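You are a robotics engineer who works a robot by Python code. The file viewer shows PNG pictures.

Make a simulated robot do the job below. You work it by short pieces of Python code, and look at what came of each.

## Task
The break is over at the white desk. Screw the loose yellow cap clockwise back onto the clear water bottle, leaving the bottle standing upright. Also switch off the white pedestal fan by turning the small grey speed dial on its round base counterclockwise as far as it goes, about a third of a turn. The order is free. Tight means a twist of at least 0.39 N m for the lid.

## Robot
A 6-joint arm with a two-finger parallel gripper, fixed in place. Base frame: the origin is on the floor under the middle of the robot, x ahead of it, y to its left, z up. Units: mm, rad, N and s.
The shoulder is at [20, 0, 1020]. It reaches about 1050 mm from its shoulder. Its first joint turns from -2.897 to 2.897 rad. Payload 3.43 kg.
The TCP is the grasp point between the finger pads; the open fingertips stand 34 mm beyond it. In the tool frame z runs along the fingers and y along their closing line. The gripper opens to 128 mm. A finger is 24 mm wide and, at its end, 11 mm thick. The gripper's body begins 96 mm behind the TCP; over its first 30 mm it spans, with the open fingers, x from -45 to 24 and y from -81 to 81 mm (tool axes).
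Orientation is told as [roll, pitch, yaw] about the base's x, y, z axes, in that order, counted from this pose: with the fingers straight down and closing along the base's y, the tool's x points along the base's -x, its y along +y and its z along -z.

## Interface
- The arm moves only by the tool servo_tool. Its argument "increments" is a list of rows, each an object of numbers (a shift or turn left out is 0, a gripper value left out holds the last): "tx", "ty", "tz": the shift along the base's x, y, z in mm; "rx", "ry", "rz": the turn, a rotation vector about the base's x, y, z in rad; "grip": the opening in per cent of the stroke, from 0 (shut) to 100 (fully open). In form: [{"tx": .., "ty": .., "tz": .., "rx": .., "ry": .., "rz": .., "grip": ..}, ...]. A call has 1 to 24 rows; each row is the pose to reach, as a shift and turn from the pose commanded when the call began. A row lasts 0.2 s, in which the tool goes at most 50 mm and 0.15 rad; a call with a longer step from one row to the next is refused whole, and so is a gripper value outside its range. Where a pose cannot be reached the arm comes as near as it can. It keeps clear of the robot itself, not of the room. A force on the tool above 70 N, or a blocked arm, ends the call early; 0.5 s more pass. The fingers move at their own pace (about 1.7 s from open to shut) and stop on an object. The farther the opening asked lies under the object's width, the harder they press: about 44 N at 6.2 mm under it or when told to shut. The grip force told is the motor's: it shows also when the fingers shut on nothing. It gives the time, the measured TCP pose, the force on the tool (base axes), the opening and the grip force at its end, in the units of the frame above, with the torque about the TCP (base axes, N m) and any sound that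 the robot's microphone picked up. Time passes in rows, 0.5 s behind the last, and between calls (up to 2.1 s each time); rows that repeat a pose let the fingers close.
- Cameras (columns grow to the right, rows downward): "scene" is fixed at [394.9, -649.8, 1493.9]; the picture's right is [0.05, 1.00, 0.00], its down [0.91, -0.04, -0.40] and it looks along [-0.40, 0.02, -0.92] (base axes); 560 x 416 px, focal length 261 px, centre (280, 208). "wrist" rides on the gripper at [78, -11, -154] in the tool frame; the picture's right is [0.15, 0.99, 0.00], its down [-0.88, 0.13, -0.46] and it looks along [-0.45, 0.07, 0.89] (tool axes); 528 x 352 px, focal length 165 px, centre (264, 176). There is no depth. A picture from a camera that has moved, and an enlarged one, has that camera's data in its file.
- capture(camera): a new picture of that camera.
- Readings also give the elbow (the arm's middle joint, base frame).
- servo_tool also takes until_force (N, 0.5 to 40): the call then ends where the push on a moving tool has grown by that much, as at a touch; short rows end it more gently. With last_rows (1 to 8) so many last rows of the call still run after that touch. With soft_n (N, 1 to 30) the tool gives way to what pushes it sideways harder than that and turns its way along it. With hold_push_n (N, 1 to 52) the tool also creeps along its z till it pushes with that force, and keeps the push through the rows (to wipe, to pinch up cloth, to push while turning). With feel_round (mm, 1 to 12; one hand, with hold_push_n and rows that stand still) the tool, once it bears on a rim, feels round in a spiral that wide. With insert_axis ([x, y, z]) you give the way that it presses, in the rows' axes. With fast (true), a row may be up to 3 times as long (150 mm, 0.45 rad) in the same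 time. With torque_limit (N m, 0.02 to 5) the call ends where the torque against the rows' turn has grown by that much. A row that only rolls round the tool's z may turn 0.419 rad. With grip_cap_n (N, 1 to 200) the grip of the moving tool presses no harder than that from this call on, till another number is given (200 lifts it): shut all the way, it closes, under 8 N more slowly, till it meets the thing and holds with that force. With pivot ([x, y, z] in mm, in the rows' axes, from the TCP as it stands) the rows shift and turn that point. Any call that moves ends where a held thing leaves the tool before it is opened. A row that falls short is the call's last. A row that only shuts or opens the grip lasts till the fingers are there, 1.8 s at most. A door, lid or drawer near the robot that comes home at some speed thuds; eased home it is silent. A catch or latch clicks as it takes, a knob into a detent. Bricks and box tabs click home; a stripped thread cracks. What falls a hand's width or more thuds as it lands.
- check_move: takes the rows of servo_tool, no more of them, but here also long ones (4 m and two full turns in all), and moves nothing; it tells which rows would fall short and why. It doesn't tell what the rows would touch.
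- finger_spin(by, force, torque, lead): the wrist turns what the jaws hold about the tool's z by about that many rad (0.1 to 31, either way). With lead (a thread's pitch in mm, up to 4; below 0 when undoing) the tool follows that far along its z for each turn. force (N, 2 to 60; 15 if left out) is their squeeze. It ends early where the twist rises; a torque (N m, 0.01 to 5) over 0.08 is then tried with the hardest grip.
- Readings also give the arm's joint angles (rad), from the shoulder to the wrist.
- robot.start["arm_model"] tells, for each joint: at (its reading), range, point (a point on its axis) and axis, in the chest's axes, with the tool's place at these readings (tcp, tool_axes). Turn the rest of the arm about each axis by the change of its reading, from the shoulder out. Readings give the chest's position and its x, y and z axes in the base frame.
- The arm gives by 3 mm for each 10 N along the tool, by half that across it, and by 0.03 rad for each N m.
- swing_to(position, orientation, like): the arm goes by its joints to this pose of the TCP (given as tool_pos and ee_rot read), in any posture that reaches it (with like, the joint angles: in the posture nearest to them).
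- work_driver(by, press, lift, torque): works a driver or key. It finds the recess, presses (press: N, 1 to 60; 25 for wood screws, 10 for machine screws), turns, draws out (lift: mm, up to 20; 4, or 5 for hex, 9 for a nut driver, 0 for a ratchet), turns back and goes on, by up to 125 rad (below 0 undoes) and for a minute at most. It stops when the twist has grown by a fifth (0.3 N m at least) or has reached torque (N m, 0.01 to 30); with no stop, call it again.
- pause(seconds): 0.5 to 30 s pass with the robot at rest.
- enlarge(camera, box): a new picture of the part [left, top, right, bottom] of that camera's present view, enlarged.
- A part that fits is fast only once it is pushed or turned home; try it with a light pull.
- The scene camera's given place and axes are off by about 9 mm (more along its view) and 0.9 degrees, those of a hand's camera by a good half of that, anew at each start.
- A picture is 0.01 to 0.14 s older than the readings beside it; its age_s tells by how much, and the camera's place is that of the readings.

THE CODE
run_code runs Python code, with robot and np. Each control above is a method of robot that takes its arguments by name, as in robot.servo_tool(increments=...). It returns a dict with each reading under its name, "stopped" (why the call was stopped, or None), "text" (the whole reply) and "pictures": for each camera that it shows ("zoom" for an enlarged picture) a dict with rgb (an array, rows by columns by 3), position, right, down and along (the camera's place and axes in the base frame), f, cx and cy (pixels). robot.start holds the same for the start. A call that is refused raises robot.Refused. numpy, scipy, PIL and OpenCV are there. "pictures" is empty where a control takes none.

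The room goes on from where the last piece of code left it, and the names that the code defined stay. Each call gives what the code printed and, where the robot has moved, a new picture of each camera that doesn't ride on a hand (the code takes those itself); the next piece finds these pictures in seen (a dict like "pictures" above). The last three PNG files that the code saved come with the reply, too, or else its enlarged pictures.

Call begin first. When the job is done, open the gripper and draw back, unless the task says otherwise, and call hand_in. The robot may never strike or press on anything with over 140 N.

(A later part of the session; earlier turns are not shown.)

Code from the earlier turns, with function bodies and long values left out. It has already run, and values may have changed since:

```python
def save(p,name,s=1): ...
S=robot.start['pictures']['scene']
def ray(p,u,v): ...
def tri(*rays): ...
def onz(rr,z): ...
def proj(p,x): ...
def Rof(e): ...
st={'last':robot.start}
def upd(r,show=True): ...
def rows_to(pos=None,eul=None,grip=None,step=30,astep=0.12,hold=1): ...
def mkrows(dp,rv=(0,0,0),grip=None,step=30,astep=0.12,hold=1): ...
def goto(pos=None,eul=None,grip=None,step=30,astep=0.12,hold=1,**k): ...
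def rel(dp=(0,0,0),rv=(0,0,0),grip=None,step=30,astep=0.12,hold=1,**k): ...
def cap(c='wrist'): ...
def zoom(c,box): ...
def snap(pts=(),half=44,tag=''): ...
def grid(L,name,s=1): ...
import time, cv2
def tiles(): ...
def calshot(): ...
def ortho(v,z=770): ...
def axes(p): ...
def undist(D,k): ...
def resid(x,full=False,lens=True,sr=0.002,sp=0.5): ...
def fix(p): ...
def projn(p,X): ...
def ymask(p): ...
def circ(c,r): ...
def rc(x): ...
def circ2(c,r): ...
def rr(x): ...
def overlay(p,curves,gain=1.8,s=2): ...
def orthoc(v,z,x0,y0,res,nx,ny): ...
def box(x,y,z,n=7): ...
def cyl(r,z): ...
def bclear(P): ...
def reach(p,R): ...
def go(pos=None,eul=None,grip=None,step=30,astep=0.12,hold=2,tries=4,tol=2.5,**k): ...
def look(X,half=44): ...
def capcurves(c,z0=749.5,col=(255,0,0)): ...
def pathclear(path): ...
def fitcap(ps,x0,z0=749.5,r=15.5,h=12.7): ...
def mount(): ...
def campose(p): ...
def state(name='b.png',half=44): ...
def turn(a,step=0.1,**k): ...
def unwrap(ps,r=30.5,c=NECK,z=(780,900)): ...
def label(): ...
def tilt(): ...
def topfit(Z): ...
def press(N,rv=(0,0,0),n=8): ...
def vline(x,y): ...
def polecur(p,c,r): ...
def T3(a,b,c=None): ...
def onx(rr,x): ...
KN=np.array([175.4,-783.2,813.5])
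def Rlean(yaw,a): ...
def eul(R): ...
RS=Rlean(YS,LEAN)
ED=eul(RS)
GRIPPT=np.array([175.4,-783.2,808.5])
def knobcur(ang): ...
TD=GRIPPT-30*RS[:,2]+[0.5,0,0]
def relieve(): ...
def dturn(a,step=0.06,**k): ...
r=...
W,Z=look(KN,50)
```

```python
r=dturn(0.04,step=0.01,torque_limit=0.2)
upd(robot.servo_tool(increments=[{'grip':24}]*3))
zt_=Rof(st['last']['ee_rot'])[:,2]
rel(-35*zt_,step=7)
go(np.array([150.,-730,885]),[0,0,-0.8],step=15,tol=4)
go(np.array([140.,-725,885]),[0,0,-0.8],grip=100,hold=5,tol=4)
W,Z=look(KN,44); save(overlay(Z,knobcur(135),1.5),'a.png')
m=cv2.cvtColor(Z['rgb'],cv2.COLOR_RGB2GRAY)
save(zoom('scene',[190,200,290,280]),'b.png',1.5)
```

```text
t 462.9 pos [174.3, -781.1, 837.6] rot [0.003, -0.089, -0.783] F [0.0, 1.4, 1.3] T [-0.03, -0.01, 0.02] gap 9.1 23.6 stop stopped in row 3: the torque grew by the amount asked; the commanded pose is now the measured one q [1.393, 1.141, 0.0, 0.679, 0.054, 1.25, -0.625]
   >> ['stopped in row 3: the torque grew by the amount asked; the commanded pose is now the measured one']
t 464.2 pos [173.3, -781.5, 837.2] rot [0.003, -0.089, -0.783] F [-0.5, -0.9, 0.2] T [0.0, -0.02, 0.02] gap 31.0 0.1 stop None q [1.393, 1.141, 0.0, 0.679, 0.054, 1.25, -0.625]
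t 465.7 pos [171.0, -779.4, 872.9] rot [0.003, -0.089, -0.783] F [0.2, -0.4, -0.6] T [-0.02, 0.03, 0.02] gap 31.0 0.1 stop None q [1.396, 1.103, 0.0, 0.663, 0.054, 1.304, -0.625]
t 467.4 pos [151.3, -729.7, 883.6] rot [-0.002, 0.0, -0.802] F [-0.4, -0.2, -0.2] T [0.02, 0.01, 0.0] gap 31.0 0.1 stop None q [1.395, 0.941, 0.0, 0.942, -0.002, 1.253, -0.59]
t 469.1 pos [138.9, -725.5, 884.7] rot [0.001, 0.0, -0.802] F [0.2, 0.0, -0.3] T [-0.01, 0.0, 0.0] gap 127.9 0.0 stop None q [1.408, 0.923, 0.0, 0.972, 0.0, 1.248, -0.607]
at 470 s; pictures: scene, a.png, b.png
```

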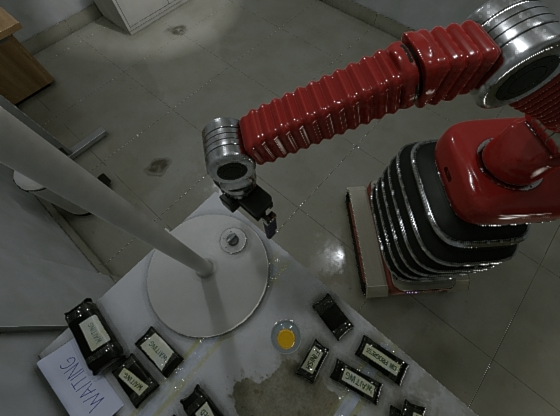

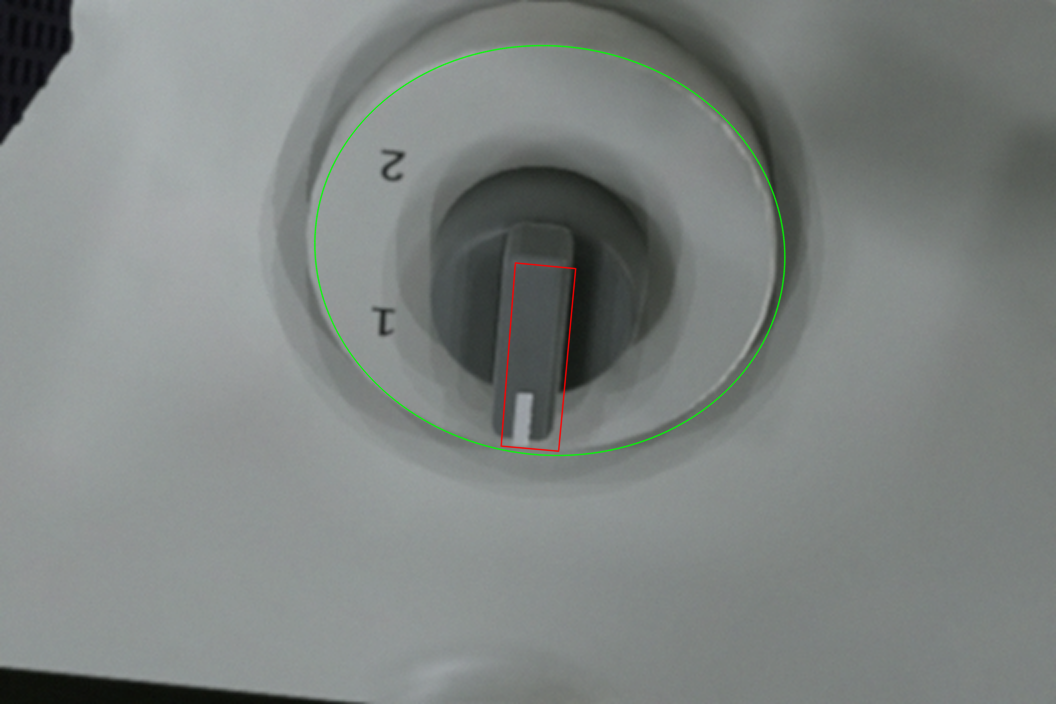

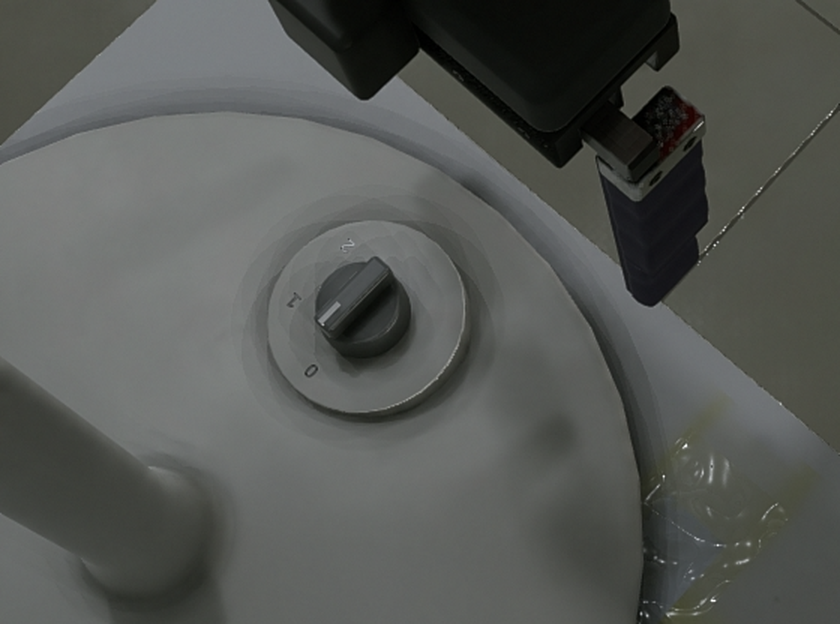

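```python
go(np.array([90.,-600,1050]),[0,0,-0.3],tol=5)
go(np.array([58.,-543,1120]),[0,0,0],tol=5)
go(np.array([100.,-600,1150]),[-1.3,0,0],hold=3,tol=5)
robot.pause(seconds=5)
f1=zoom('wrist',[0,80,120,240]); robot.pause(seconds=1.3); f2=zoom('wrist',[0,80,120,240]); robot.pause(seconds=0.7); f3=zoom('wrist',[0,80,120,240])
grid([[f1,f2,f3]],'a.png')
go(np.array([58.,-543,1120]),[0,0,0],grip=100,hold=3,tol=5)
S2=cap('scene')
d=cv2.absdiff(cv2.GaussianBlur(S2['rgb'],(3,3),0),cv2.GaussianBlur(S['rgb'],(3,3),0))
grid([[S,S2,{'rgb':np.clip(d.astype(int)*4,0,255).astype(np.uint8)}]],'b.png')
save(zoom('scene',[200,280,340,400]),'c.png')
```

```text
t 471.8 pos [89.4, -599.6, 1049.9] rot [0.001, 0.0, -0.301] F [-0.1, 0.6, 0.4] T [-0.02, 0.01, 0.02] gap 127.9 0.0 stop None q [1.456, 0.438, 0.0, 1.382, 0.002, 1.323, -1.155]
t 473.3 pos [58.1, -544.4, 1120.8] rot [-0.001, 0.0, 0.006] F [-0.3, -0.5, 0.5] T [-0.02, 0.03, -0.04] gap 127.9 0.0 stop None q [1.501, 0.262, 0.0, 1.459, 0.0, 1.421, -1.506]
t 477.1 pos [100.7, -598.7, 1150.1] rot [-1.297, -0.006, -0.003] F [1.0, 0.3, -0.1] T [-0.03, -0.01, 0.0] gap 127.9 0.0 stop None q [1.347, -0.061, 0.0, 2.251, -2.557, 0.398, 1.091]
t 487.9 pos [57.5, -542.3, 1121.1] rot [-0.003, -0.006, 0.007] F [0.4, -0.5, 0.2] T [-0.01, 0.0, -0.01] gap 127.9 0.1 stop None q [1.504, 0.255, 0.0, 1.471, 0.005, 1.412, -1.51]
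at 488 s; pictures: scene, a.png, b.png, c.png
```

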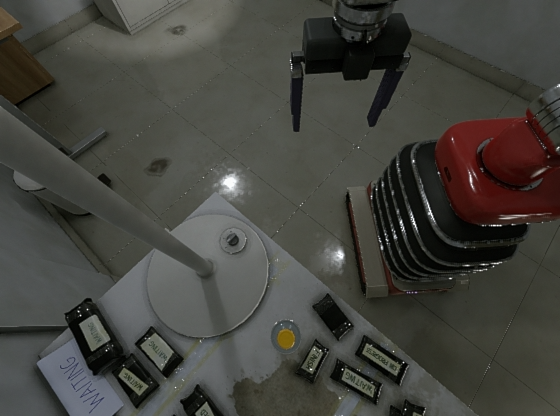

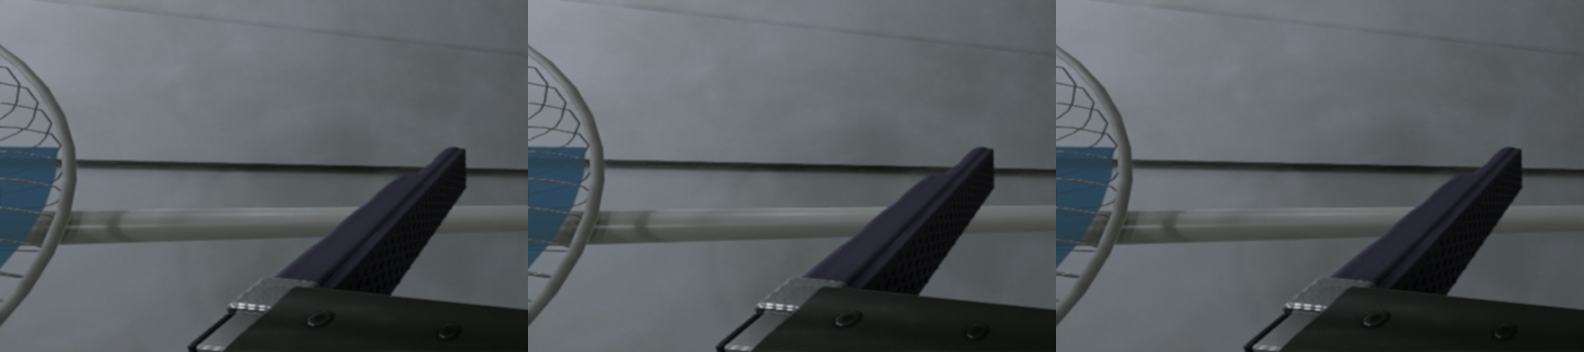

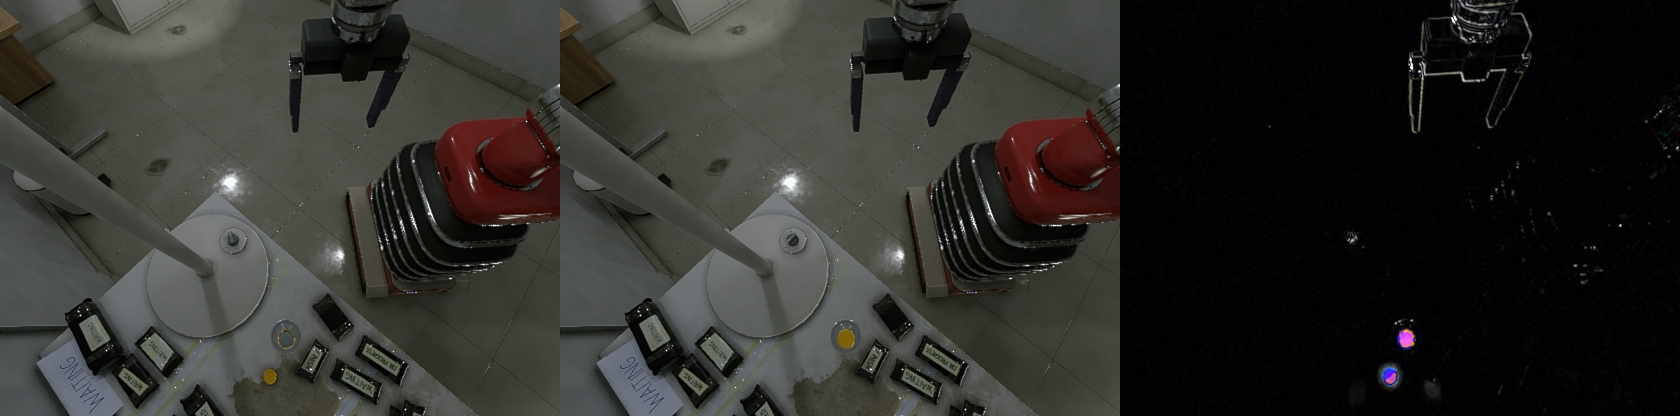

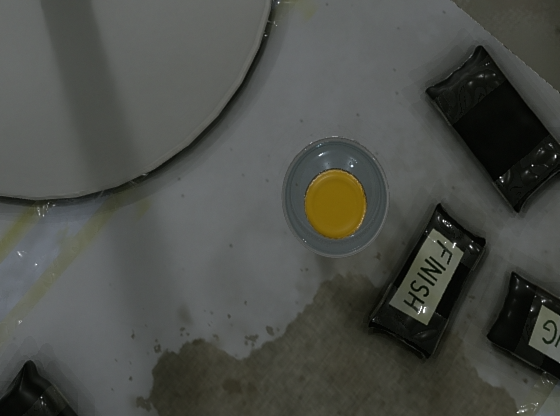

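Request:
hand_in()

```text
Handed in.
```

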